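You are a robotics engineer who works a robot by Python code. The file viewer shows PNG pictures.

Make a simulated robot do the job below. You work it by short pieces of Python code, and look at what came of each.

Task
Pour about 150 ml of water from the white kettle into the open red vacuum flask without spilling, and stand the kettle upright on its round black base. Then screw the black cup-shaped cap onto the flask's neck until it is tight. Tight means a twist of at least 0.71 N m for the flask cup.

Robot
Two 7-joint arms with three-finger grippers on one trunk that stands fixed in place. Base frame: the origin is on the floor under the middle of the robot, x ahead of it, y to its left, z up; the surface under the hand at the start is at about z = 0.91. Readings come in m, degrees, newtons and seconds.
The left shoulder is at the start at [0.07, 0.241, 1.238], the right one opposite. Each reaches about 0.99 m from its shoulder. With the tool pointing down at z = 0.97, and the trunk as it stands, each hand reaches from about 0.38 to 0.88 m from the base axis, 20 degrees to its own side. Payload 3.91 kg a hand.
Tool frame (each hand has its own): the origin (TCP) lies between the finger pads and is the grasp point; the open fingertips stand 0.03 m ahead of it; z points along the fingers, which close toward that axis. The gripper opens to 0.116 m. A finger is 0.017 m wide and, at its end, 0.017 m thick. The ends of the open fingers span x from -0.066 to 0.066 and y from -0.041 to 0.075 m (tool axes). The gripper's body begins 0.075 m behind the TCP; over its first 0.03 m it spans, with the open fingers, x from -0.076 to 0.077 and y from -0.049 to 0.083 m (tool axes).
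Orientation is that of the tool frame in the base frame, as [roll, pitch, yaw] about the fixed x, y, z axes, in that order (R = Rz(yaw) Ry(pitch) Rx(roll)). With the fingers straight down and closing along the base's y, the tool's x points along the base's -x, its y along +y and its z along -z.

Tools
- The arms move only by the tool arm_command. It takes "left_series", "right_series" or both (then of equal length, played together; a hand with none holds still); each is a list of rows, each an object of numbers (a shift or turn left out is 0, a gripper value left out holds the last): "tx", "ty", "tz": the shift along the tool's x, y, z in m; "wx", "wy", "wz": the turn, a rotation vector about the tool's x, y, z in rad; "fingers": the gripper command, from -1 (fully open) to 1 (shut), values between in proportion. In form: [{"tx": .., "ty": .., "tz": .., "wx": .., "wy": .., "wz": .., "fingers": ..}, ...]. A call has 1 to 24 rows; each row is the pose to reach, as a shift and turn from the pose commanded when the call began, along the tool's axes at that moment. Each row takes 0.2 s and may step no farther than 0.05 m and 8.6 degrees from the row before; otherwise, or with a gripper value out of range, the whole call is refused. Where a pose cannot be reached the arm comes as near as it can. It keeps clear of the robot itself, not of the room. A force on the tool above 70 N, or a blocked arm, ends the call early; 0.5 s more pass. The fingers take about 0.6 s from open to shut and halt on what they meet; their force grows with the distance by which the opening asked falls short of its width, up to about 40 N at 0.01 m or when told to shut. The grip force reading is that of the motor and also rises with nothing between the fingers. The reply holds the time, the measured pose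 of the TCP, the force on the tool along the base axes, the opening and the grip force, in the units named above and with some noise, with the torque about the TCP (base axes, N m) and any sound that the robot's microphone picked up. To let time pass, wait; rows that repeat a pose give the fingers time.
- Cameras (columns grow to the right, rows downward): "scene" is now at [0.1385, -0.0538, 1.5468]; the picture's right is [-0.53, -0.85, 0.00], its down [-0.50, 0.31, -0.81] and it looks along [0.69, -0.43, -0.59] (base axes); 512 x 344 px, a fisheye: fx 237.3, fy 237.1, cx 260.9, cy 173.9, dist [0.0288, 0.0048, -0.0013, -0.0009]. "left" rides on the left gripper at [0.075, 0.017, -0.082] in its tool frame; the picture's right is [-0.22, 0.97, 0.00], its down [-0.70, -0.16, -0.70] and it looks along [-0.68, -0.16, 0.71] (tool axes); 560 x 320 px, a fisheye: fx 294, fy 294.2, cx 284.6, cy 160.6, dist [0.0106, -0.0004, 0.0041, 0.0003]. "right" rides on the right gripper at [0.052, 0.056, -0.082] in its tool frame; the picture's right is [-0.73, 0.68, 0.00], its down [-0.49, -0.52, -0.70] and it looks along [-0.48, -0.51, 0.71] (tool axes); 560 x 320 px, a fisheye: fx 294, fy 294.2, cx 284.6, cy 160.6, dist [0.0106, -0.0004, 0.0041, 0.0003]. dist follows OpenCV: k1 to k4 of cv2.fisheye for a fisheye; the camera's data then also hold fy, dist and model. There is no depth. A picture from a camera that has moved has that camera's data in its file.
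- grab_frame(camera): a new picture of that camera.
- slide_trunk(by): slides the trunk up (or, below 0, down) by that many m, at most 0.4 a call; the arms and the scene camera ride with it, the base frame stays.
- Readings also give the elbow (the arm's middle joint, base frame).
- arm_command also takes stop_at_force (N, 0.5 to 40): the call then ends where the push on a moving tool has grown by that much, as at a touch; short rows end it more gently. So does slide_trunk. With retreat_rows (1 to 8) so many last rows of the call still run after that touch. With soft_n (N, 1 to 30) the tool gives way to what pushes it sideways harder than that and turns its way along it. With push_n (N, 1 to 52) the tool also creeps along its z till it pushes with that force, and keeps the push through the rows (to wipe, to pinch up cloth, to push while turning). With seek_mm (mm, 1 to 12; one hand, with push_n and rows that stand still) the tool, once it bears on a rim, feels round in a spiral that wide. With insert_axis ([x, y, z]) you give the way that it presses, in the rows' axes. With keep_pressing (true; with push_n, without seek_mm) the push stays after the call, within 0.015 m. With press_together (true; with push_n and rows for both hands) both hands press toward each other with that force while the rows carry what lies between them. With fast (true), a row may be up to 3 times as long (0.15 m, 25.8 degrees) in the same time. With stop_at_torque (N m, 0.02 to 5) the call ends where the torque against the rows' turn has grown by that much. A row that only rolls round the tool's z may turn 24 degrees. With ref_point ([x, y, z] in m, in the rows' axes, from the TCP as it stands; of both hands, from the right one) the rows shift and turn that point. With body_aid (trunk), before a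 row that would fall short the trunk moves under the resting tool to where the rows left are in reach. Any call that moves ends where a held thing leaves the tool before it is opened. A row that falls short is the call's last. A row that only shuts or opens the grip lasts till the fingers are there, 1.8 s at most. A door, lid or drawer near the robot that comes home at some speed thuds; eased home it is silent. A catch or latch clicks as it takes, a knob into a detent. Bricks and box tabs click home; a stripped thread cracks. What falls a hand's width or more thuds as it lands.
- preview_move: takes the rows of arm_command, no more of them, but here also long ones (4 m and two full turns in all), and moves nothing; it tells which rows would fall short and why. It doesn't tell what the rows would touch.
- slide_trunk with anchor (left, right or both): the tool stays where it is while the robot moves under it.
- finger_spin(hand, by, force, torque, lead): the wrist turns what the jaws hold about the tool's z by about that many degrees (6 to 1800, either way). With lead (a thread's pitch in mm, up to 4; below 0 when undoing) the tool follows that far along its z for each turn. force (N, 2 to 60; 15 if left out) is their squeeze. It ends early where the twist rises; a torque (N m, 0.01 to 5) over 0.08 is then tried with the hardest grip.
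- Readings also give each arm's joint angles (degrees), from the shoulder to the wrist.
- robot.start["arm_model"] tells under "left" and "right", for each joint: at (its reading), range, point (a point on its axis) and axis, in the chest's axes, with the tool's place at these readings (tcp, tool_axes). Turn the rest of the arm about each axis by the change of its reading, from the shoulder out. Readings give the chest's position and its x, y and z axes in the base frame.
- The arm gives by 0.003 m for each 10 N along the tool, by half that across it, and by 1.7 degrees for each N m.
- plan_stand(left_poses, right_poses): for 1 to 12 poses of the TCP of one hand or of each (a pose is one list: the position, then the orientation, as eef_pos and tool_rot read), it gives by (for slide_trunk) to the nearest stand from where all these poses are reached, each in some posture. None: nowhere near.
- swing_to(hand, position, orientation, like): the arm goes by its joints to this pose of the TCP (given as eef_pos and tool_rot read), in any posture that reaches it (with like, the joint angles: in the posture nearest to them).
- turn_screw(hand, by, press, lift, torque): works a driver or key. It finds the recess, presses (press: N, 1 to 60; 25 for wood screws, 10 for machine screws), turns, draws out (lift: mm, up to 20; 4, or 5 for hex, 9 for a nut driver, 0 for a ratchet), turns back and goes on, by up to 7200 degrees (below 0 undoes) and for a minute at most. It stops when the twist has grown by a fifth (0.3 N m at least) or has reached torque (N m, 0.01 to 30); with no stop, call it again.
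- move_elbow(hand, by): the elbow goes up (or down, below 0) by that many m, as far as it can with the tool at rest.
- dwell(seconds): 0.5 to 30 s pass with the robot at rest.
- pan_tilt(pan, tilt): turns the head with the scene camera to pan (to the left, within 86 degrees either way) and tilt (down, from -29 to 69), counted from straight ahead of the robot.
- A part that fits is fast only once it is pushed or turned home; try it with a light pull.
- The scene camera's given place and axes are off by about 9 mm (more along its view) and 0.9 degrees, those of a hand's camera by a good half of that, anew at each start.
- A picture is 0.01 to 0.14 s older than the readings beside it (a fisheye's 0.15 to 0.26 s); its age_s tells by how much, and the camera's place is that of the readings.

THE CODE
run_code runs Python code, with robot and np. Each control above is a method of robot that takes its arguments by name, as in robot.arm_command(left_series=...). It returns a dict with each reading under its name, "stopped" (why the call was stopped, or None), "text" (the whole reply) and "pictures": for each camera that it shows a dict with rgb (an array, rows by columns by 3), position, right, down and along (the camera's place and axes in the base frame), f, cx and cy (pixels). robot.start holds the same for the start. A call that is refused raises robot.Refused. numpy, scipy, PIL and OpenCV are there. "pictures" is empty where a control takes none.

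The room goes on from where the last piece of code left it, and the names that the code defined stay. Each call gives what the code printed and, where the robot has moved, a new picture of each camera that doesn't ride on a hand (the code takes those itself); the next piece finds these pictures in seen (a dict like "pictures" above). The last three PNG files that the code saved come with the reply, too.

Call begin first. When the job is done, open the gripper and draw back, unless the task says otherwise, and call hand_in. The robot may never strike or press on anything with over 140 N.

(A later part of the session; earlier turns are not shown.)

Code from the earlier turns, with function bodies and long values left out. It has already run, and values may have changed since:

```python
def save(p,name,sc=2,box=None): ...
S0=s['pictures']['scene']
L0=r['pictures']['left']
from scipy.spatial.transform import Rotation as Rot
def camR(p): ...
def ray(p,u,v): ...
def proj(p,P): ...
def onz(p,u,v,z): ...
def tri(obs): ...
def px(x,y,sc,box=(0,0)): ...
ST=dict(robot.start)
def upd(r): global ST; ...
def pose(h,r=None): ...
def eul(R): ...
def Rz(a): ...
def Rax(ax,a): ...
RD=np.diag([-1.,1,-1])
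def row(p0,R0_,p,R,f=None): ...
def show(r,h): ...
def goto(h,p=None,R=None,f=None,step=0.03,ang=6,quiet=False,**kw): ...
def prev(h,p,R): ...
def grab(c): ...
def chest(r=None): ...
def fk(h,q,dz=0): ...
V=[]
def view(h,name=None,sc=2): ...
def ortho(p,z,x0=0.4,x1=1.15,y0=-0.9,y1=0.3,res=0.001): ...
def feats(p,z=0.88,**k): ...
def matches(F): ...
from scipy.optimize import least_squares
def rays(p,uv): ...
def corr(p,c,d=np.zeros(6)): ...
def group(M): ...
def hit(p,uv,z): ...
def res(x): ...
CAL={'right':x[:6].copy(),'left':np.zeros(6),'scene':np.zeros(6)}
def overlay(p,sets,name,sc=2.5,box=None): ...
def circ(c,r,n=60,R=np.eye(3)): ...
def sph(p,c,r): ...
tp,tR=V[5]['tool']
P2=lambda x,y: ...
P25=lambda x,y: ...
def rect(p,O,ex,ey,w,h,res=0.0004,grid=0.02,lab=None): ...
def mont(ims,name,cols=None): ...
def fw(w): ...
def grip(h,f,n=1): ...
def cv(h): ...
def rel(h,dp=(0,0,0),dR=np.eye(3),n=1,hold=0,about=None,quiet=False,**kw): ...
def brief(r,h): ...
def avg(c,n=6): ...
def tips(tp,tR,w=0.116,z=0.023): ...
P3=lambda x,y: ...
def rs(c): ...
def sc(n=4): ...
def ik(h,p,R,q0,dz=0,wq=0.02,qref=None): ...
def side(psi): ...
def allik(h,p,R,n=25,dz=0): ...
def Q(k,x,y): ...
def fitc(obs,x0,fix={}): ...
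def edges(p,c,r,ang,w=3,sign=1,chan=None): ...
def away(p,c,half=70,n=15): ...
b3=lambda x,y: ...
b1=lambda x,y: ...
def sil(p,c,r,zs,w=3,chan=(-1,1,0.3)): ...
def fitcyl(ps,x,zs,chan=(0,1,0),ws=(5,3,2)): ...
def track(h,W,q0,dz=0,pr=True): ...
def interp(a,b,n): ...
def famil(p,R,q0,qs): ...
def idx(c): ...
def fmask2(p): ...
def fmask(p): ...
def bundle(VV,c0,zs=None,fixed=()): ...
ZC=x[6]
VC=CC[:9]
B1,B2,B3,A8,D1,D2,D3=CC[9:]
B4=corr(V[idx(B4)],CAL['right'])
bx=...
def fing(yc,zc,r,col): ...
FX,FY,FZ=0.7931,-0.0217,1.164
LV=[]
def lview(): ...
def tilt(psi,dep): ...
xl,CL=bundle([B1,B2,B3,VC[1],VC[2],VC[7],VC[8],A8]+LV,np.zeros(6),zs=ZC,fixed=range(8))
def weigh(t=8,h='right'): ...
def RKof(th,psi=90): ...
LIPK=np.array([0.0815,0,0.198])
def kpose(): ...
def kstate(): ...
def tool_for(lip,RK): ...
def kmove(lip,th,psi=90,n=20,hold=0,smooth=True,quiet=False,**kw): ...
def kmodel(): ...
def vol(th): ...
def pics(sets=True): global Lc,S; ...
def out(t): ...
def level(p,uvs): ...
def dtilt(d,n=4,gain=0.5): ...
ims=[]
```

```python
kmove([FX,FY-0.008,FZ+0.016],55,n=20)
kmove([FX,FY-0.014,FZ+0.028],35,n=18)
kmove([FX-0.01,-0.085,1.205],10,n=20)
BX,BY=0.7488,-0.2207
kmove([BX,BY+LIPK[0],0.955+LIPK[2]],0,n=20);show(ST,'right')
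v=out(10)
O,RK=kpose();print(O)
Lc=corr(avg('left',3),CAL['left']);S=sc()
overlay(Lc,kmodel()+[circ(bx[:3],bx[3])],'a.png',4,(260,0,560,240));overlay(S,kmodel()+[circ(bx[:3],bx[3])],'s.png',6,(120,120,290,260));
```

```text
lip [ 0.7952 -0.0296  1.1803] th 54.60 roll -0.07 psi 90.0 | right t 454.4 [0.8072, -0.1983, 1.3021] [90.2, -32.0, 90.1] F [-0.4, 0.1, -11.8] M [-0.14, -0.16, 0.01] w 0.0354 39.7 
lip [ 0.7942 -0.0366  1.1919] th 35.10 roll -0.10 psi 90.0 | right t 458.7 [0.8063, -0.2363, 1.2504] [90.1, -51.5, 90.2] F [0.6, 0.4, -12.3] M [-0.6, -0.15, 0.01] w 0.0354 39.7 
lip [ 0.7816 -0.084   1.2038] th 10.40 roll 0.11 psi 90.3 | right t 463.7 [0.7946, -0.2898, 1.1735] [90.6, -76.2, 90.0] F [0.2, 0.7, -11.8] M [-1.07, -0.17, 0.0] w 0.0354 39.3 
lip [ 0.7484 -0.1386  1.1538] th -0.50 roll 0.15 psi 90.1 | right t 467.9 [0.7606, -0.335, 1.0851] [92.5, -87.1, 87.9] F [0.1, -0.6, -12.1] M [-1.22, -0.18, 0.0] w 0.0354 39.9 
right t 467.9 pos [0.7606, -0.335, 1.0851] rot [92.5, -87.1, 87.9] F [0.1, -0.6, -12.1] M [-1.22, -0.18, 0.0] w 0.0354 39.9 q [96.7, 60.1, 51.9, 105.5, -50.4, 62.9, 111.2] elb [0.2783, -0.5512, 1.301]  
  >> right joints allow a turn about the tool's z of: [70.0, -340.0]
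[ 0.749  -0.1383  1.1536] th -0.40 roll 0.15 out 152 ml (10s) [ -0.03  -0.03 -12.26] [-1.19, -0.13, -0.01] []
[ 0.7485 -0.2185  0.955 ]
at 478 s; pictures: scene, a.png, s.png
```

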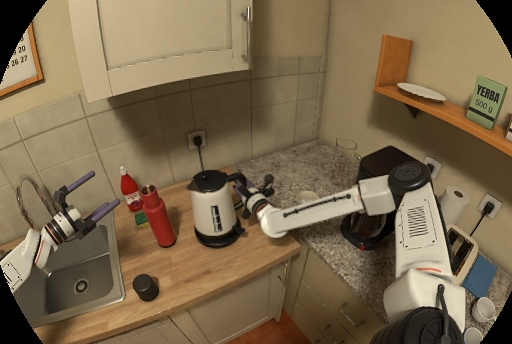

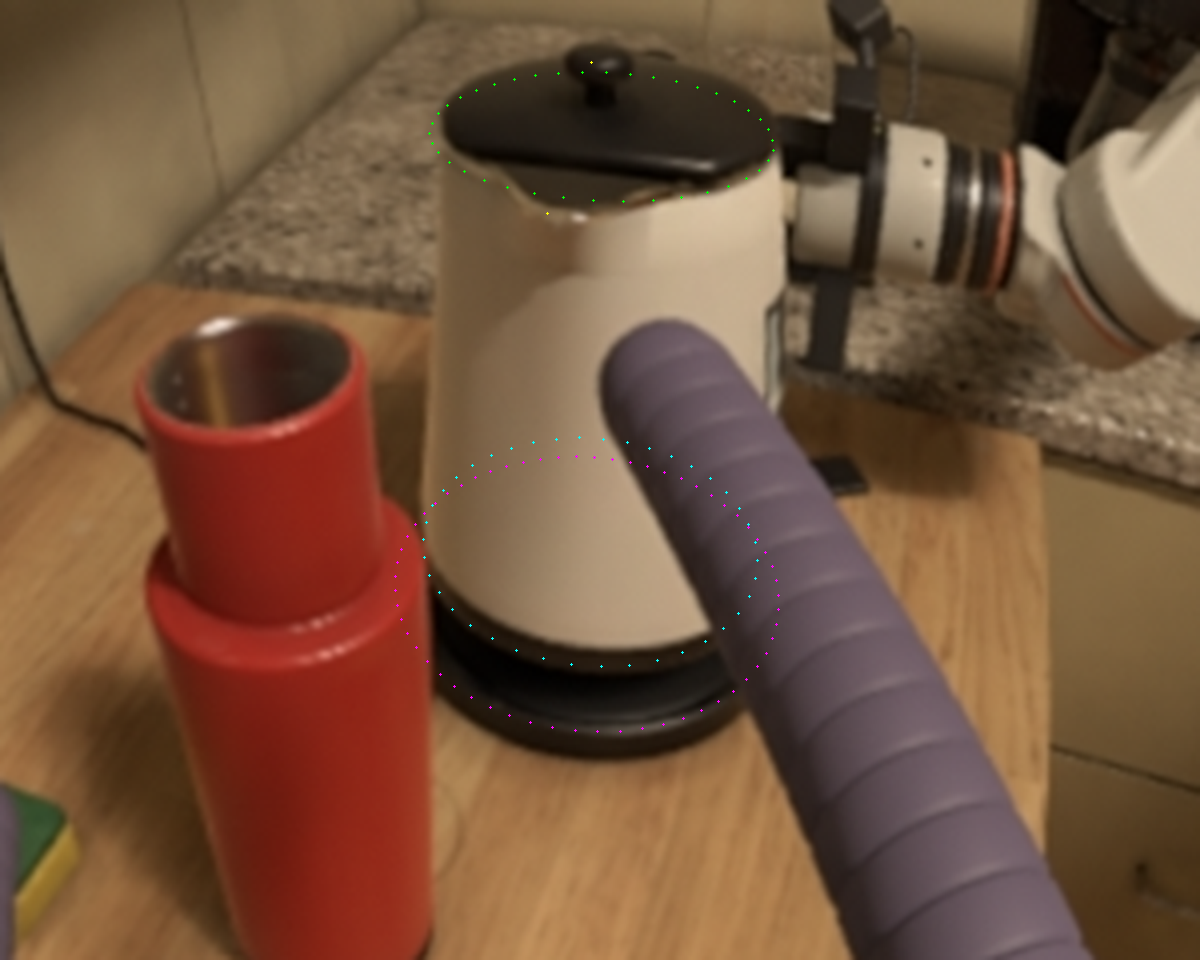

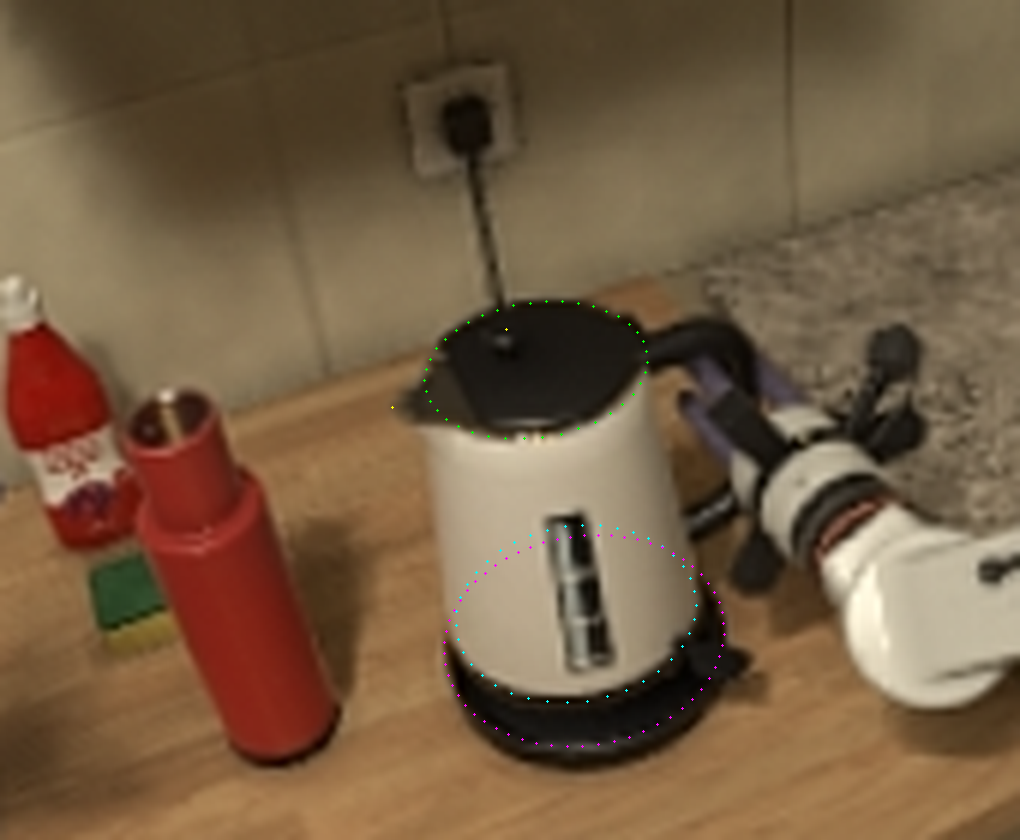

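```python
kmove([BX,BY+LIPK[0]-0.0005,0.938+LIPK[2]],0,n=10,hold=2);print(kpose()[0])
r=rel('right',[0,0,-0.02],n=16,stop_at_force=4);print(kpose()[0])
print(weigh(2));brief(ST,'right')
```

```text
lip [ 0.7479 -0.1406  1.1356] th -0.00 roll -0.04 psi 90.0 | right t 480.3 [0.76, -0.3376, 1.0686] [89.0, -86.6, 91.3] F [0.18, -0.43, -12.14] M [-1.23, -0.14, 0.01] w 0.0354 39.6 
[ 0.748  -0.2221  0.9376]
right t 483.7 [0.7602, -0.3375, 1.057] [85.4, -86.9, 94.9] F [-0.3, -1.1, -7.5] M [-1.02, -0.18, -0.04] w 0.0354 39.6 stopped in row 15 (right hand): the force on the tool changed by as much as was asked; the commanded pose now lies on the row's line, as far along as the tool got
  >> stopped in row 15 (right hand): the force on the tool changed by as much as was asked; the commanded pose now lies on the row's line, as far along as the tool got
[ 0.7486 -0.2213  0.9266]
[ 0.07 -0.98 -7.67]
right t 485.7 [0.7602, -0.3374, 1.057] [85.3, -86.9, 95.0] F [0.07, -0.98, -7.67] M [-1.01, -0.26, -0.03] w 0.0354 40.1
at 486 s; pictures: scene
```

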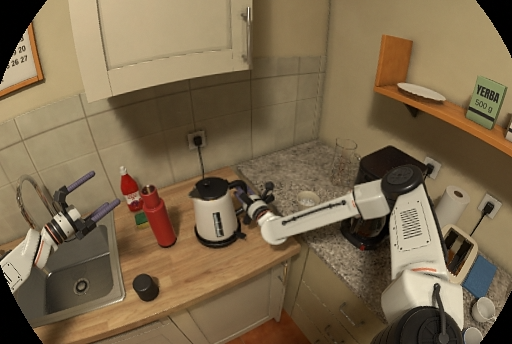

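```python
r=rel('right',[0,0,-0.0015],Rax([1,0,0],-0.8),n=3,hold=4);print(kpose()[0],kstate())
if r['right_mean force'][2]<-3: r=rel('right',[0,0,-0.001],Rax([1,0,0],-0.5),n=3,hold=4);print(kpose()[0],kstate())
grip('right',fw(0.039));print(weigh(1))
p,R=pose('right');O,RK=kpose()
goto('right',p+[0,0.001,-0.004],R,f=fw(0.043),step=0.002,quiet=True)
goto('right',p+[0,0.002,-0.009],R,f=fw(0.052),step=0.002)
E6=cv('right');save(E6,'a.png')
```

```text
right t 487.2 [0.7597, -0.3374, 1.057] [87.3, -86.8, 93.0] F [0.8, -1.06, -3.21] M [-0.6, -0.43, 0.08] w 0.0354 40.1 
[ 0.7479 -0.2214  0.9264] (array([ 0.7474, -0.1406,  1.1246]), np.float64(-0.20419250475753403), np.float64(-0.13180153109068116), np.float64(90.00373997147534))
right t 488.7 [0.759, -0.3375, 1.0564] [88.4, -86.9, 91.6] F [0.21, 1.14, -0.08] M [-0.45, 0.08, -0.07] w 0.0354 40.0 
[ 0.7477 -0.2212  0.926 ] (array([ 0.7479, -0.1408,  1.1244]), np.float64(-0.3015159822187806), np.float64(-0.0671427283570801), np.float64(89.70190953388033))
right t 491.7 pos [0.7601, -0.3389, 1.0544] rot [89.6, -85.5, 90.7] F [0.6, 0.4, 1.2] M [0.02, 0.01, 0.01] w 0.0392 0.0 q [93.4, 58.1, 50.9, 102.4, -54.4, 65.3, 112.9] elb [0.2907, -0.543, 1.2868]  
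  >> right joints allow a turn about the tool's z of: [60.0, -350.0]
[-0.12 -0.11  0.03]
right t 494.8 pos [0.7586, -0.3371, 1.0442] rot [87.9, -85.3, 92.2] F [0.3, -0.4, -0.6] M [-0.01, 0.0, 0.02] w 0.0525 0.1 q [92.1, 57.2, 50.7, 101.4, -55.7, 66.4, 113.6] elb [0.2904, -0.5391, 1.2849]  
  >> right joints allow a turn about the tool's z of: [60.0, -350.0]
at 495 s; pictures: scene, a.png
```

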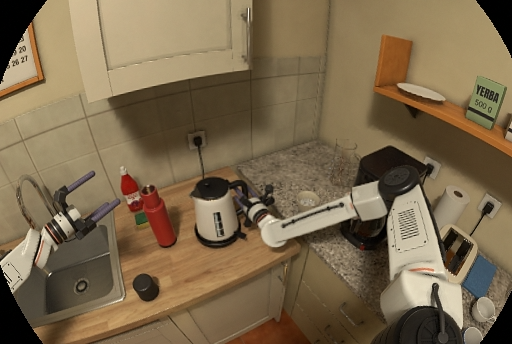

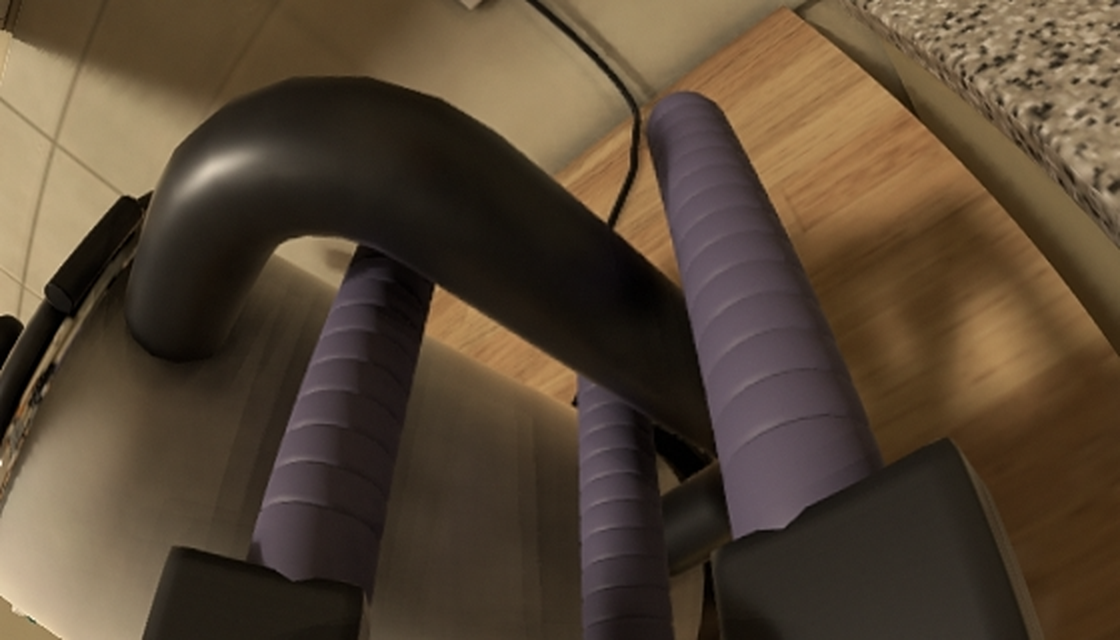

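```python
p,R=pose('right')
r=goto('right',p+[-0.085,0,0.003],R,step=0.01,stop_at_force=3)
if not r['stopped']:
    r=goto('right',[0.66,-0.36,1.12],R,quiet=True);E7=cv('right')
    r=goto('right',[0.65,-0.37,1.26],side(0))
    save(E7,'a.png')
    O=np.array([BX,BY,0.926]);km=[circ(O+[0,0,0.194],0.061,40),circ(O+[0,0,0.002],0.076,40),circ(bx[:3],bx[3])]
    overlay(sc(),km,'s.png',6,(120,120,290,260))
    overlay(corr(avg('left',3),CAL['left']),km,'b.png',4,(260,0,560,240))
```

```text
right t 499.2 pos [0.6733, -0.339, 1.0502] rot [88.1, -85.3, 92.0] F [0.0, 1.0, 0.7] M [-0.02, -0.01, 0.03] w 0.0525 0.1 q [93.6, 67.3, 47.5, 116.2, -61.4, 72.5, 106.5] elb [0.2344, -0.5748, 1.284]  
  >> right joints allow a turn about the tool's z of: [70.0, -340.0]
right t 502.3 pos [0.6498, -0.372, 1.2598] rot [-95.2, -89.7, -84.6] F [-0.4, 0.6, -0.3] M [0.02, 0.03, 0.03] w 0.0525 0.1 q [119.2, 88.2, 54.9, 130.8, -22.0, 49.7, 84.8] elb [0.1114, -0.6099, 1.2981]  
  >> right joints allow a turn about the tool's z of: [80.0, -350.0]
at 502 s; pictures: scene, a.png, s.png, b.png
```

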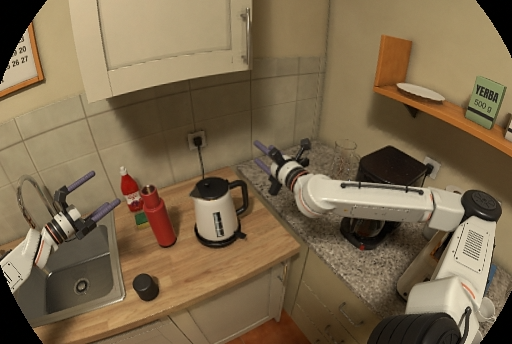

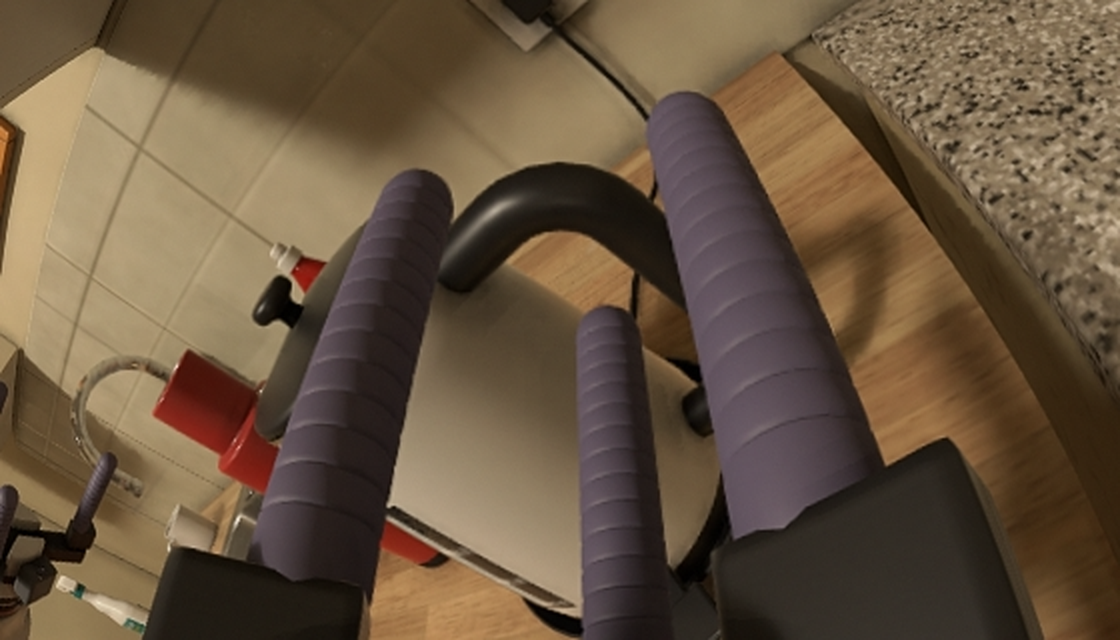

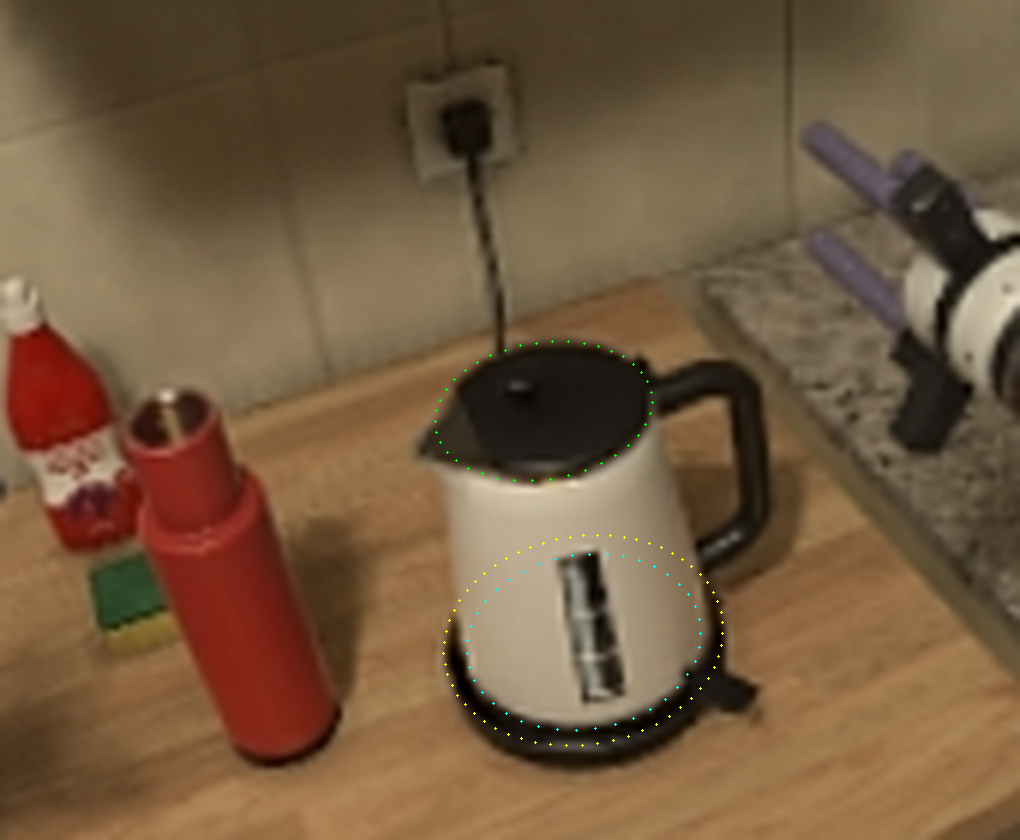

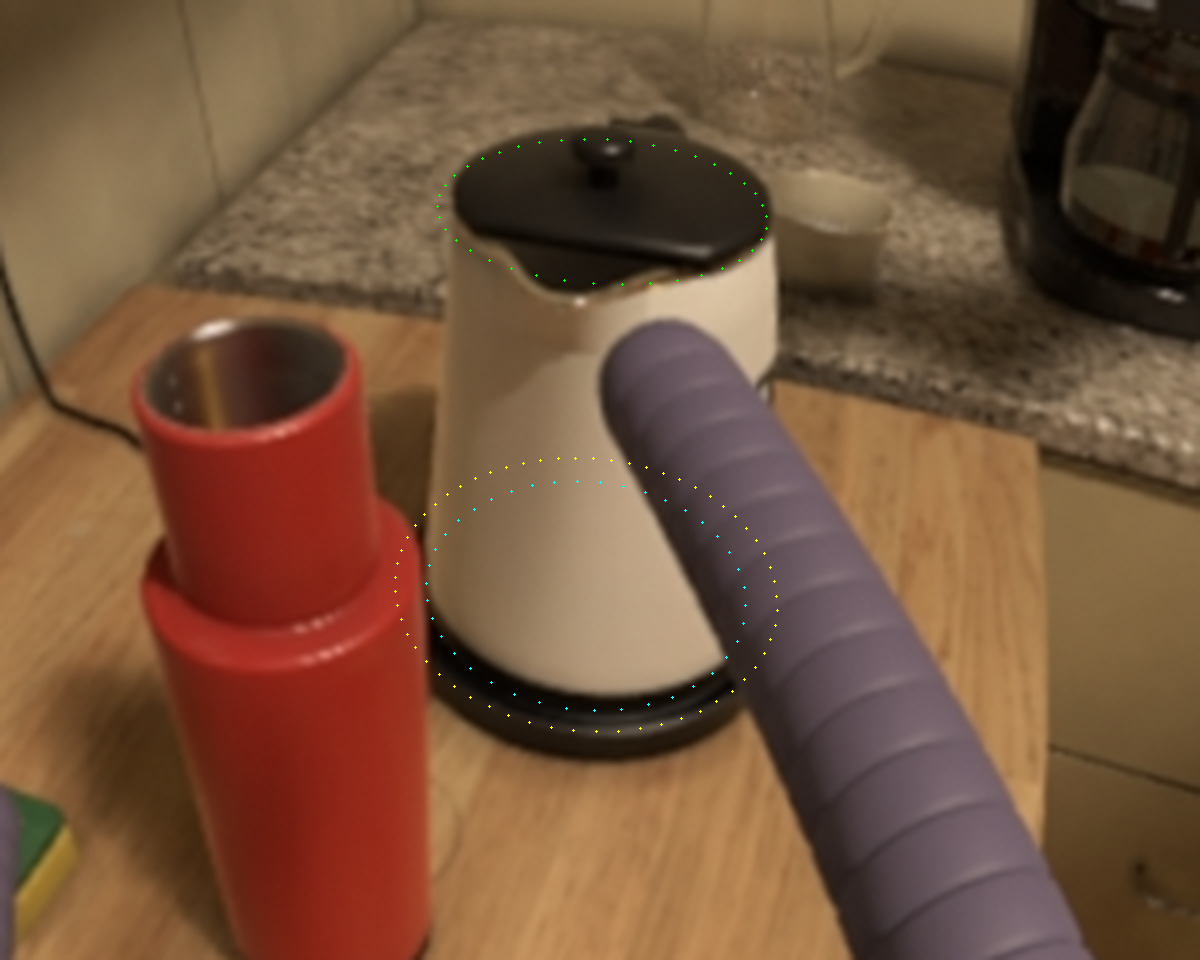

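```python
S0c=corr(S0,CAL['scene']);L0c=corr(L0,CAL['left'])
print('cab L',tri([(S0c,*P3(248,246)),(L0c,*P2(653,628)),(D1,*P2(48,265))]))
print('cab R',tri([(S0c,*P3(752,155)),(L0c,*P2(140,605))]))
goto('left',[0.69,0.33,1.22],tilt(-35,8),step=0.02)
a=pose('right');b=([0.60,-0.20,1.28],Rz(170)@RD)
for p,R in interp(a,b,3):
    r=goto('right',p,R,f=-1)
    if r['stopped']: break
```

```text
cab L (array([0.8314, 0.0707, 1.4691]), [[-0.8, -0.2], [-0.6, -2.0], [-0.3, -1.0]])
cab R (array([ 0.826 , -0.4271,  1.4682]), [[0.1, -1.0], [0.5, -1.3]])
left t 505.0 pos [0.6905, 0.3297, 1.2205] rot [179.2, -81.9, -34.2] F [-0.7, -0.4, -0.1] M [-0.03, -0.01, -0.01] w 0.116 0.0 q [119.3, 81.9, 52.5, 110.3, 11.8, -9.3, 82.5] elb [0.1451, 0.6032, 1.3156]  
  >> left joints allow a turn about the tool's z of: [320.0, -140.0]
right t 507.3 pos [0.6319, -0.3162, 1.2671] rot [-176.3, -59.7, -6.5] F [-0.3, 0.1, -0.2] M [0.04, 0.0, 0.0] w 0.1156 0.1 q [130.0, 76.4, 61.6, 130.0, 30.6, 71.4, 49.9] elb [0.168, -0.5944, 1.3552]  
  >> right joints allow a turn about the tool's z of: [130.0, -250.0]
right t 508.9 pos [0.6171, -0.2563, 1.2715] rot [-177.6, -30.0, -7.4] F [0.1, -0.1, 0.0] M [0.0, 0.02, -0.02] w 0.1156 0.0 q [133.6, 58.3, 65.0, 115.0, 63.1, 90.4, 35.1] elb [0.2382, -0.5406, 1.4342]  
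  >> right joints allow a turn about the tool's z of: [140.0, -210.0]
right t 511.3 pos [0.6002, -0.1979, 1.28] rot [179.8, 0.2, -10.3] F [0.6, 0.4, -0.5] M [0.01, -0.01, 0.01] w 0.1156 0.0 q [130.1, 41.1, 65.6, 93.6, 82.2, 112.7, 19.9] elb [0.309, -0.4639, 1.4767]  
  >> right joints allow a turn about the tool's z of: [150.0, -190.0]
at 511 s; pictures: scene
```

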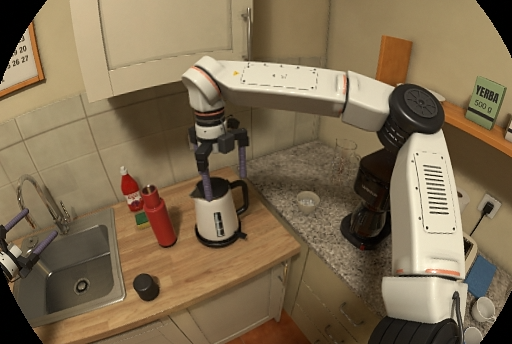

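```python
goto('right',[0.59,-0.04,1.22],Rz(240)@RD,quiet=True)
goto('right',[0.60,0.08,1.14],Rz(320)@RD);G1=cv('right')
goto('right',[0.608,0.102,1.04],Rz(320)@RD);G2=cv('right')
cx_=np.array([0.608,0.102,0.9715,0.033])
for z in (0.918,0.93,0.945,0.96): print('cap',z,fitcyl([B1,B3,B4,VC[2],VC[3],VC[7],G1,G2]+CL[10:13],[0.608,0.102,0.036],np.linspace(z-.004,z+.004,5)))
mont([overlay(p,[circ(cx_[:3],cx_[3]),circ([0.608,0.102,ZC],0.037)],None,2) for p in (G1,G2)],'a.png',1)
```

```text
right t 517.7 pos [0.6002, 0.0806, 1.1391] rot [179.8, 0.2, 140.1] F [0.0, -0.8, 0.5] M [0.04, 0.0, -0.03] w 0.1156 0.1 q [112.7, 8.6, 71.1, 81.9, 86.1, 94.1, -101.1] elb [0.4138, -0.2646, 1.4261]  
  >> right joints allow a turn about the tool's z of: [270.0, -70.0]
right t 519.6 pos [0.6074, 0.101, 1.0384] rot [179.9, 0.2, 140.1] F [0.1, -0.1, -0.6] M [-0.01, 0.02, 0.03] w 0.1156 0.0 q [103.5, 4.4, 68.1, 78.0, 82.6, 86.5, -96.8] elb [0.4337, -0.2403, 1.3722]  
  >> right joints allow a turn about the tool's z of: [270.0, -70.0]
code22:9: RuntimeWarning: invalid value encountered in arcsin
  d=np.array(c[:2])-p['position'][:2];D=np.linalg.norm(d);a=np.degrees(np.arctan2(d[1],d[0]));b=90+np.degrees(np.arcsin(r/D));o=[]
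cap 0.918 (array([0.6078, 0.1029, 0.0375]), 0.42, 65)
cap 0.93 (array([0.6078, 0.1021, 0.036 ]), 0.32, 70)
cap 0.945 (array([0.6078, 0.1018, 0.035 ]), 0.46, 72)
cap 0.96 (array([0.6077, 0.1027, 0.0344]), 0.27, 73)
at 520 s; pictures: scene, a.png
```

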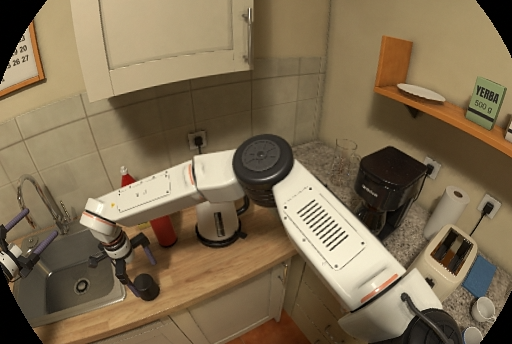

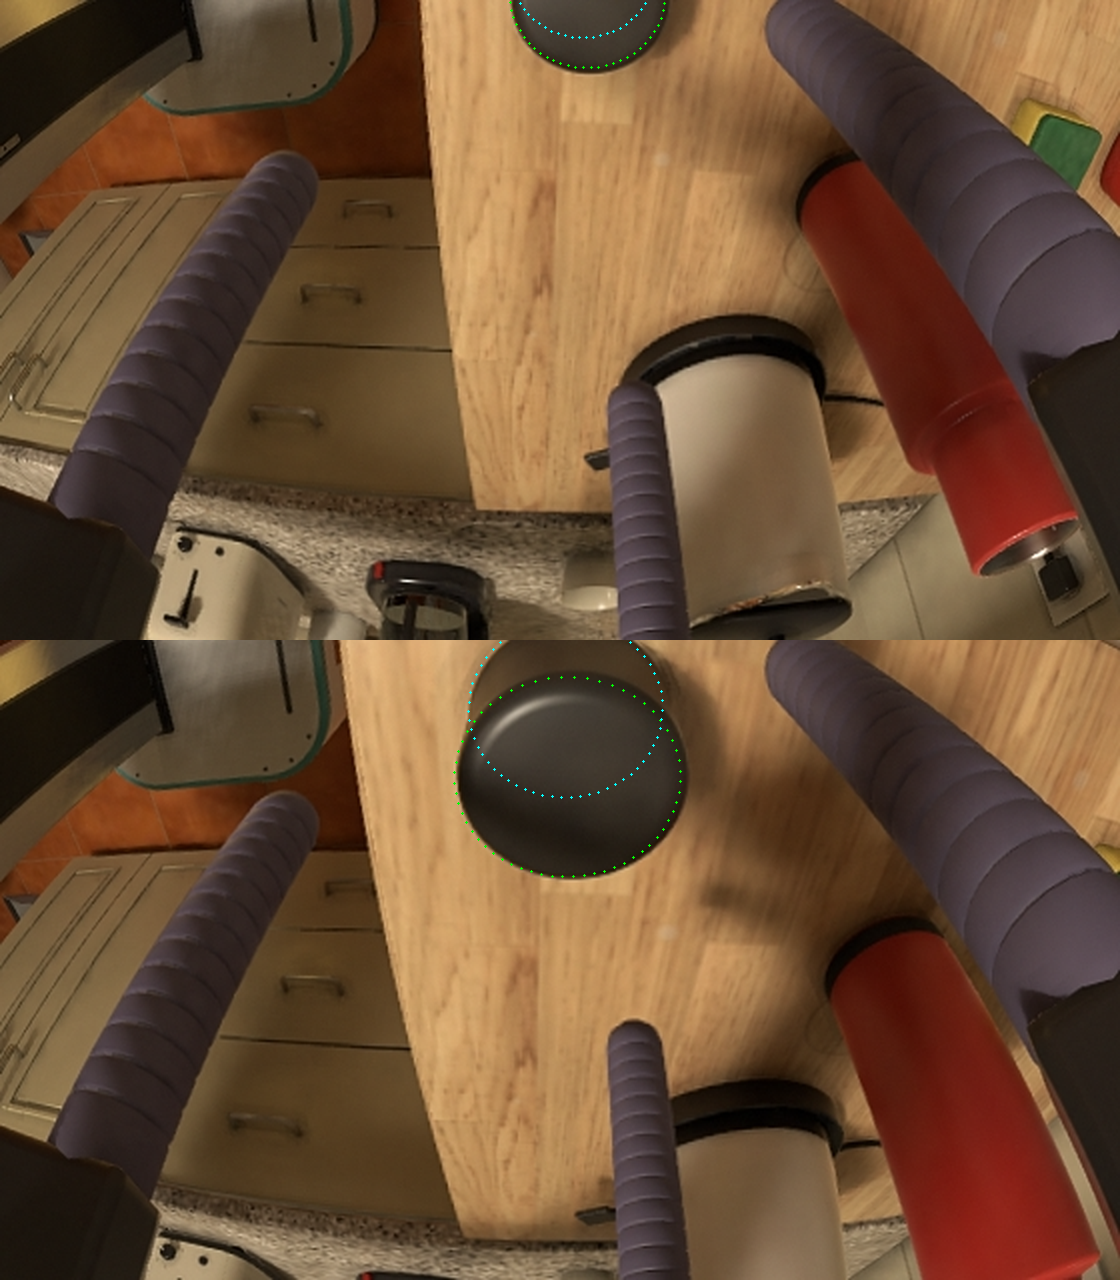

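```python
RC=Rz(320)@RD
goto('right',[0.6082,0.1022,0.99],RC,f=fw(0.095),step=0.015,quiet=True)
r=goto('right',[0.6082,0.1022,0.950],RC,step=0.01,stop_at_force=4)
grip('right',fw(0.078));grip('right',1)
print(weigh(1.5));brief(ST,'right');TC=pose('right');G3=cv('right')
rel('right',[0,0,0.08],n=8);print(weigh(4));G4=cv('right')
mont([overlay(p,[circ(t[0]+t[1]@[0,0,-0.0215],0.033,R=t[1]),circ(t[0]+t[1]@[0,0,0.0404],0.037,R=t[1])],None,2) for p,t in ((G3,TC),(G4,pose('right')))],'a.png',1)
```

```text
right t 524.0 pos [0.6071, 0.1017, 0.9492] rot [-179.8, 0.1, 140.0] F [-0.6, -0.4, -0.3] M [0.02, -0.02, 0.01] w 0.0943 0.1 q [95.5, 2.3, 65.0, 74.5, 79.6, 80.3, -94.3] elb [0.4407, -0.2254, 1.318]  
  >> right joints allow a turn about the tool's z of: [330.0, -70.0]
right t 524.7 pos [0.6073, 0.1019, 0.9502] rot [179.7, 0.1, 139.9] F [0.8, 0.6, 0.0] M [-0.03, -0.02, 0.0] w 0.0777 0.1 q [95.6, 2.7, 65.1, 75.1, 79.5, 79.9, -93.9] elb [0.4402, -0.2305, 1.3179]  
  >> right joints allow a turn about the tool's z of: [330.0, -70.0]
right t 525.9 pos [0.6077, 0.1023, 0.9501] rot [180.0, 0.0, 140.0] F [-0.4, 0.2, 0.5] M [0.05, -0.01, 0.02] w 0.0736 40.2 q [95.5, 2.5, 65.1, 74.7, 79.6, 80.1, -94.2] elb [0.4407, -0.2265, 1.3184]  
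  >> right joints allow a turn about the tool's z of: [330.0, -70.0]
[0.2  0.08 0.44]
right t 527.4 [0.6077, 0.1023, 0.9501] [-180.0, 0.1, 140.2] F [0.2, 0.08, 0.44] M [0.0, -0.05, -0.02] w 0.0733 39.7 
right t 530.0 [0.6069, 0.1013, 1.0304] [-180.0, 0.1, 140.2] F [0.1, 0.7, 0.0] M [0.04, 0.01, 0.01] w 0.0733 39.2 
[ 0.1   0.02 -0.43]
at 535 s; pictures: scene, a.png
```

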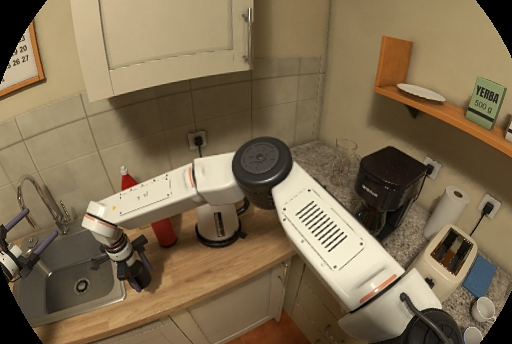

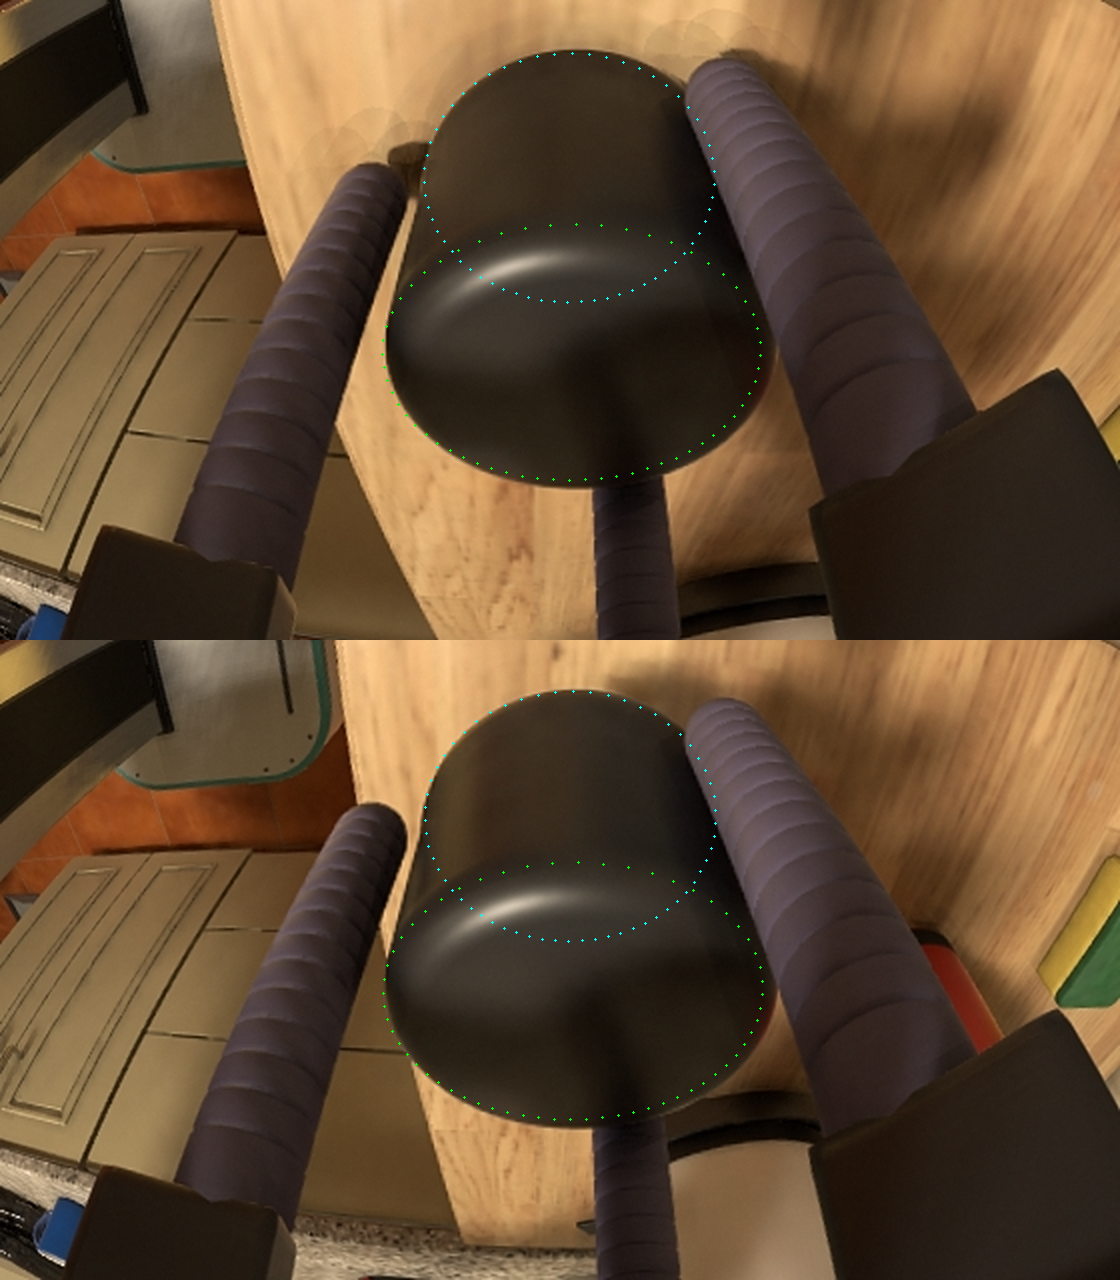

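```python
goto('right',[0.59,0.04,1.22],RC,quiet=True)
goto('right',[0.56,-0.16,1.27],RC)
RL=tilt(-50,5)
def lpose(c,back=0,z=1.03,off=0.0158): return np.array([c[0],c[1],z])-RL@[0,off,back-0.008]
r=upd(robot.move_elbow(hand='left',by=0.14));show(r,'left')
a=pose('left')
W=interp(a,(lpose([FX,FY],0.14,1.10),RL),3)+[(lpose([FX,FY],0.10),RL),(lpose([FX,FY]),RL),(lpose([0.725,-0.02]),RL)]
track('left',W,ST['left_joint angles']);
```

```text
right t 538.4 pos [0.5605, -0.1597, 1.2714] rot [-179.8, 0.1, 140.2] F [0.1, 0.1, -0.4] M [0.01, 0.0, -0.02] w 0.0733 39.3 q [131.9, 40.7, 65.7, 101.6, 86.0, 108.5, -121.0] elb [0.3013, -0.4609, 1.4871]  
  >> right joints allow a turn about the tool's z of: [290.0, -50.0]
left t 541.3 pos [0.6914, 0.3306, 1.2202] rot [178.8, -82.0, -33.9] F [0.3, 0.6, -0.5] M [-0.02, 0.0, 0.01] w 0.116 0.0 q [154.1, 59.5, 3.0, 110.4, 89.6, -31.0, 31.8] elb [0.181, 0.5564, 1.4493]  
[0.701 0.25  1.184] [138.  54.  15. 110. 102. -37.  22.] elb [0.25 0.54 1.44] err 0.0
[0.711 0.17  1.148] [125.  46.  24. 107. 110. -42.  16.] elb [0.31 0.5  1.43] err 0.0
[0.721 0.089 1.112] [115.  37.  31. 101. 115. -46.  15.] elb [0.36 0.45 1.4 ] err 0.0
[0.746 0.059 1.038] [103.  30.  35.  90. 116. -50.  15.] elb [0.4  0.41 1.34] err 0.0
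[ 0.81  -0.018  1.029] [ 96.  17.  39.  73. 117. -46.  20.] elb [0.43 0.33 1.31] err 0.0
[ 0.742 -0.016  1.029] [100.  22.  38.  89. 127. -50.   7.] elb [0.42 0.36 1.33] err 0.0
at 541 s; pictures: scene
```

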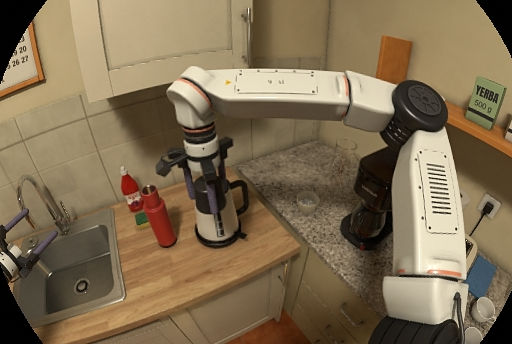

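```python
goto('left',lpose([FX,FY],0.15,1.10),RL,step=0.025)
goto('left',lpose([FX,FY],0.09),RL,step=0.015)
H1=cv('left');H1['w']=0.116
print(fitcyl([H1],[FX,FY,0.0372],np.linspace(0.94,1.08,16)))
tp,tR=pose('left');print(tR.T@(np.array([FX,FY,1.03])-tp))
def cylpts(c,r,z0,z1,p):
    d=np.array(c[:2])-p['position'][:2];a=np.arctan2(d[1],d[0]);b=np.pi/2+np.arcsin(r/np.linalg.norm(d))
    return np.array([[c[0]+r*np.cos(a+s*b),c[1]+r*np.sin(a+s*b),z] for s in(-1,1) for z in np.linspace(z0,z1,20)])
overlay(H1,[cylpts([FX,FY],0.0372,0.92,1.1,H1),circ([FX,FY,ZC],0.0372)],'a.png');
```

```text
left t 543.9 pos [0.7144, 0.0967, 1.1129] rot [179.1, -84.9, -48.9] F [0.5, -0.4, 0.2] M [0.02, 0.0, -0.01] w 0.116 0.1 q [114.6, 40.3, 32.9, 103.8, 112.5, -43.6, 12.3] elb [0.3477, 0.4688, 1.3934]  
  >> left joints allow a turn about the tool's z of: [230.0, -160.0]
left t 545.7 pos [0.7497, 0.0505, 1.0337] rot [-177.0, -85.0, -53.0] F [-0.2, -0.1, 0.2] M [0.0, -0.01, 0.01] w 0.116 0.0 q [101.2, 30.4, 37.6, 90.1, 115.0, -47.8, 13.0] elb [0.3965, 0.4125, 1.3322]  
  >> left joints allow a turn about the tool's z of: [220.0, -160.0]
Traceback (most recent call last):
  File "code56", line 5, in <module>
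    print(fitcyl([H1],[FX,FY,0.0372],np.linspace(0.94,1.08,16)))
          ~~~~~~^^^^^^^^^^^^^^^^^^^^^^^^^^^^^^^^^^^^^^^^^^^^^^^
  File "code22", line 29, in fitcyl
    s=least_squares(f,x,x_scale=0.001,loss='soft_l1',f_scale=0.5);x=s.x
  File "code22", line 28, in f
    return np.concatenate(o)
           ~~~~~~~~~~~~~~^^^
ValueError: need at least one array to concatenate
at 546 s; pictures: scene
```

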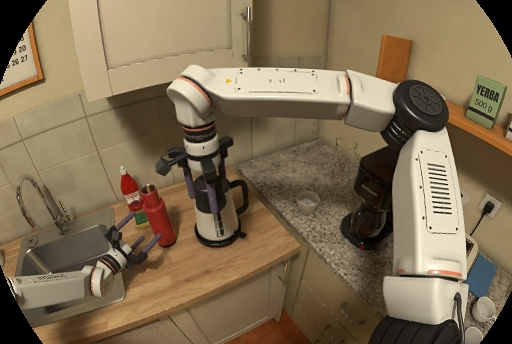

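```python
H1.pop('w',None)
tp,tR=pose('left');print(tR.T@(np.array([FX,FY,1.03])-tp))
def cylpts(c,r,z0,z1,p):
    d=np.array(c[:2])-p['position'][:2];a=np.arctan2(d[1],d[0]);b=np.pi/2+np.arcsin(r/np.linalg.norm(d))
    return np.array([[c[0]+r*np.cos(a+s*b),c[1]+r*np.sin(a+s*b),z] for s in(-1,1) for z in np.linspace(z0,z1,20)])
overlay(H1,[cylpts([FX,FY],0.0372,0.92,1.1,H1),circ([FX,FY,ZC],0.0372)]+[sph(H1,t,0.0085) for t in tips(tp,tR,z=0.0215)],'a.png');
```

```text
[0.0038 0.0132 0.0835]
at 546 s; pictures: a.png
```

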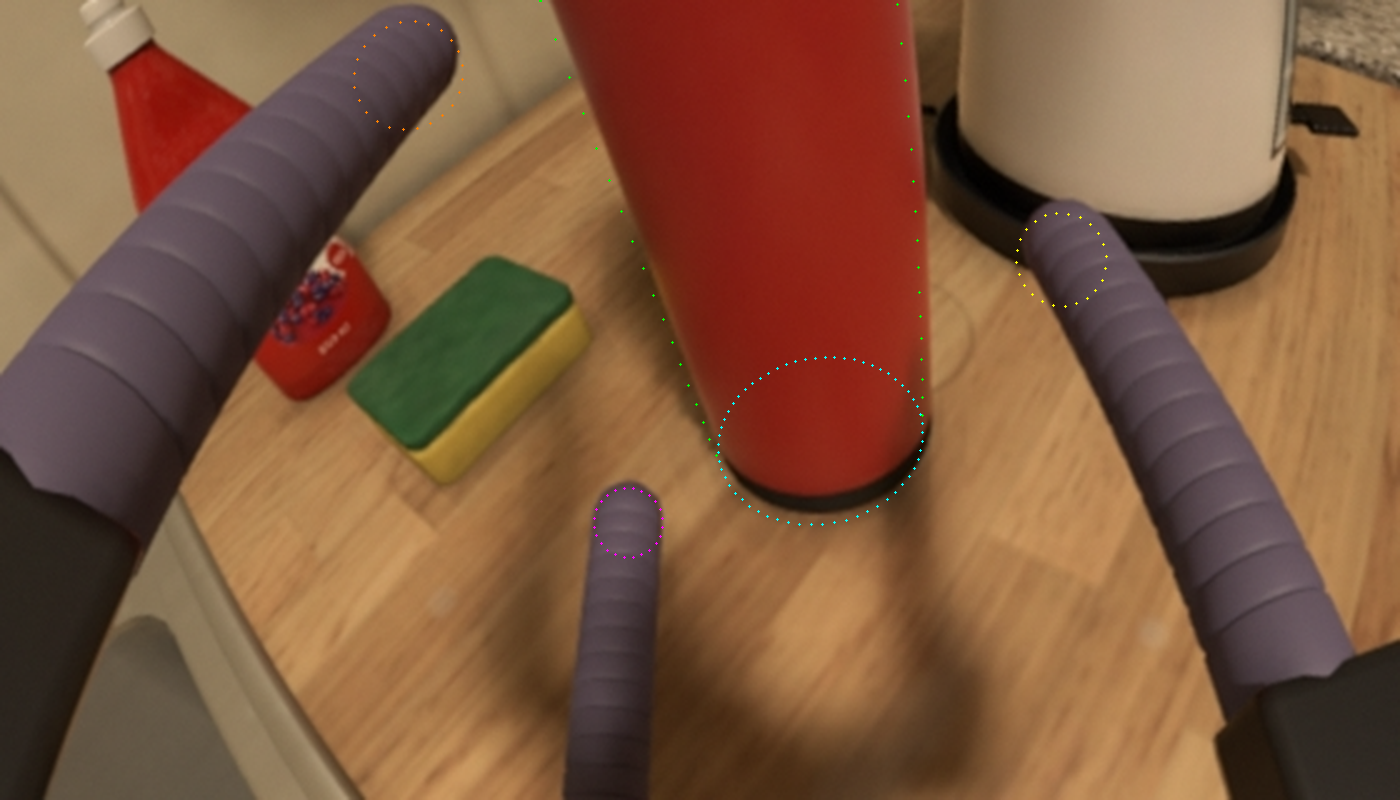

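```python
MT={}
for h in('left','right'):
    vs=[v for v in V if v['cam']==h]
    ts=np.array([v['tool'][1].T@(np.array(v['position'])-v['tool'][0]) for v in vs]);Rs=Rot.from_matrix([v['tool'][1].T@camR(v).T for v in vs])
    MT[h]=(ts.mean(0),Rs.mean().as_matrix());print(h,ts.mean(0),ts.std(0),np.degrees((Rs*Rs.mean().inv()).magnitude()).mean())
def fixcam(p):
    q=dict(p);tp,tR=p['tool'];t,R=MT[p['cam']];q['position']=tp+tR@t;q['right'],q['down'],q['along']=(tR@R).T;q.pop('w',None);return corr(q,CAL[p['cam']])
def cv(h): return fixcam(view(h))
H1=fixcam(V[-1])
def fit_fixed_r(ps,c,r,zs,chan=(0,1,0)):
    c=np.array(c,float)
    for w in (7,4,2):
        ob=[(p,sil(p,c,r,zs,w,chan)) for p in ps];ob=[(p,rays(p,np.array(u))) for p,u in ob if len(u)]
        def f(x):
            return np.concatenate([(abs((x-p['position'][:2])[0]*d[:,1]-(x-p['position'][:2])[1]*d[:,0])/np.hypot(d[:,0],d[:,1])-r)*1000 for p,d in ob])
        s=least_squares(f,c,x_scale=0.001,loss='soft_l1',f_scale=0.3);c=s.x
    return c,round(float(np.median(abs(s.fun))),2),len(s.fun)
cL=fit_fixed_r([H1],[FX,FY],0.0372,np.linspace(0.95,1.05,16));print(cL)
print(fit_fixed_r([fixcam(v) for v in LV],[FX,FY],0.0372,np.linspace(0.95,1.08,16)))
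print(tR.T@(np.r_[cL[0],1.03]-tp))
```

```text
left [ 0.0749  0.0172 -0.0823] [0.001  0.0011 0.0013] 0.1189279840190994
right [ 0.0517  0.0559 -0.083 ] [0.0017 0.0015 0.0011] 0.11899445468701135
(array([ 0.7903, -0.0237]), 0.45, 31)
(array([ 0.7967, -0.0245]), 0.82, 151)
[0.0038 0.0166 0.0833]
at 546 s; pictures: none, as the robot has not moved
```

```python
def tmove(h,t,n,f=None,hold=0,**kw):
    rows=[dict(tx=t[0]*i/n,ty=t[1]*i/n,tz=t[2]*i/n,**({} if f is None else dict(fingers=f))) for i in range(1,n+1)];rows+=[rows[-1]]*hold
    r=upd(robot.arm_command(**{h+'_series':rows},**kw));brief(r,h);return r
tmove('left',[0,0,0.038],6)
H2=cv('left');tp,tR=pose('left');cL=fit_fixed_r([H2],cL[0],0.0372,np.linspace(0.95,1.05,16));off=tR.T@(np.r_[cL[0],1.03]-tp);print(cL,off)
if abs(off[1]-0.0166)<0.004:
    tmove('left',[0,float(off[1]-0.0166)*0.7,0.002],2)
    tmove('left',[0,0,0.05],8,stop_at_force=2.5)
H3=cv('left');tp,tR=pose('left');cL=fit_fixed_r([H3],cL[0],0.0372,np.linspace(0.95,1.05,16));off=tR.T@(np.r_[cL[0],1.03]-tp);print(cL,off)
overlay(H3,[cylpts(cL[0],0.0372,0.92,1.1,H3),circ([*cL[0],ZC],0.0372)],'a.png');
```

```text
left t 547.8 [0.7771, 0.0226, 1.033] [-177.1, -85.1, -52.9] F [0.7, 0.1, 0.4] M [0.01, -0.02, 0.03] w 0.116 0.0 
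(array([ 0.7916, -0.0228]), 0.17, 31) [0.0006 0.0179 0.0446]
left t 548.9 [0.7771, 0.0196, 1.0315] [-176.9, -85.1, -53.2] F [0.6, 0.5, 0.3] M [-0.03, 0.02, -0.02] w 0.116 0.0 
left t 551.3 [0.8103, -0.02, 1.0279] [-177.0, -85.0, -53.0] F [0.0, 0.1, 0.8] M [0.0, -0.02, 0.03] w 0.116 0.0 
(array([ 0.7926, -0.0244]), 0.19, 22) [ 0.0013  0.0164 -0.0079]
at 552 s; pictures: scene, a.png
```

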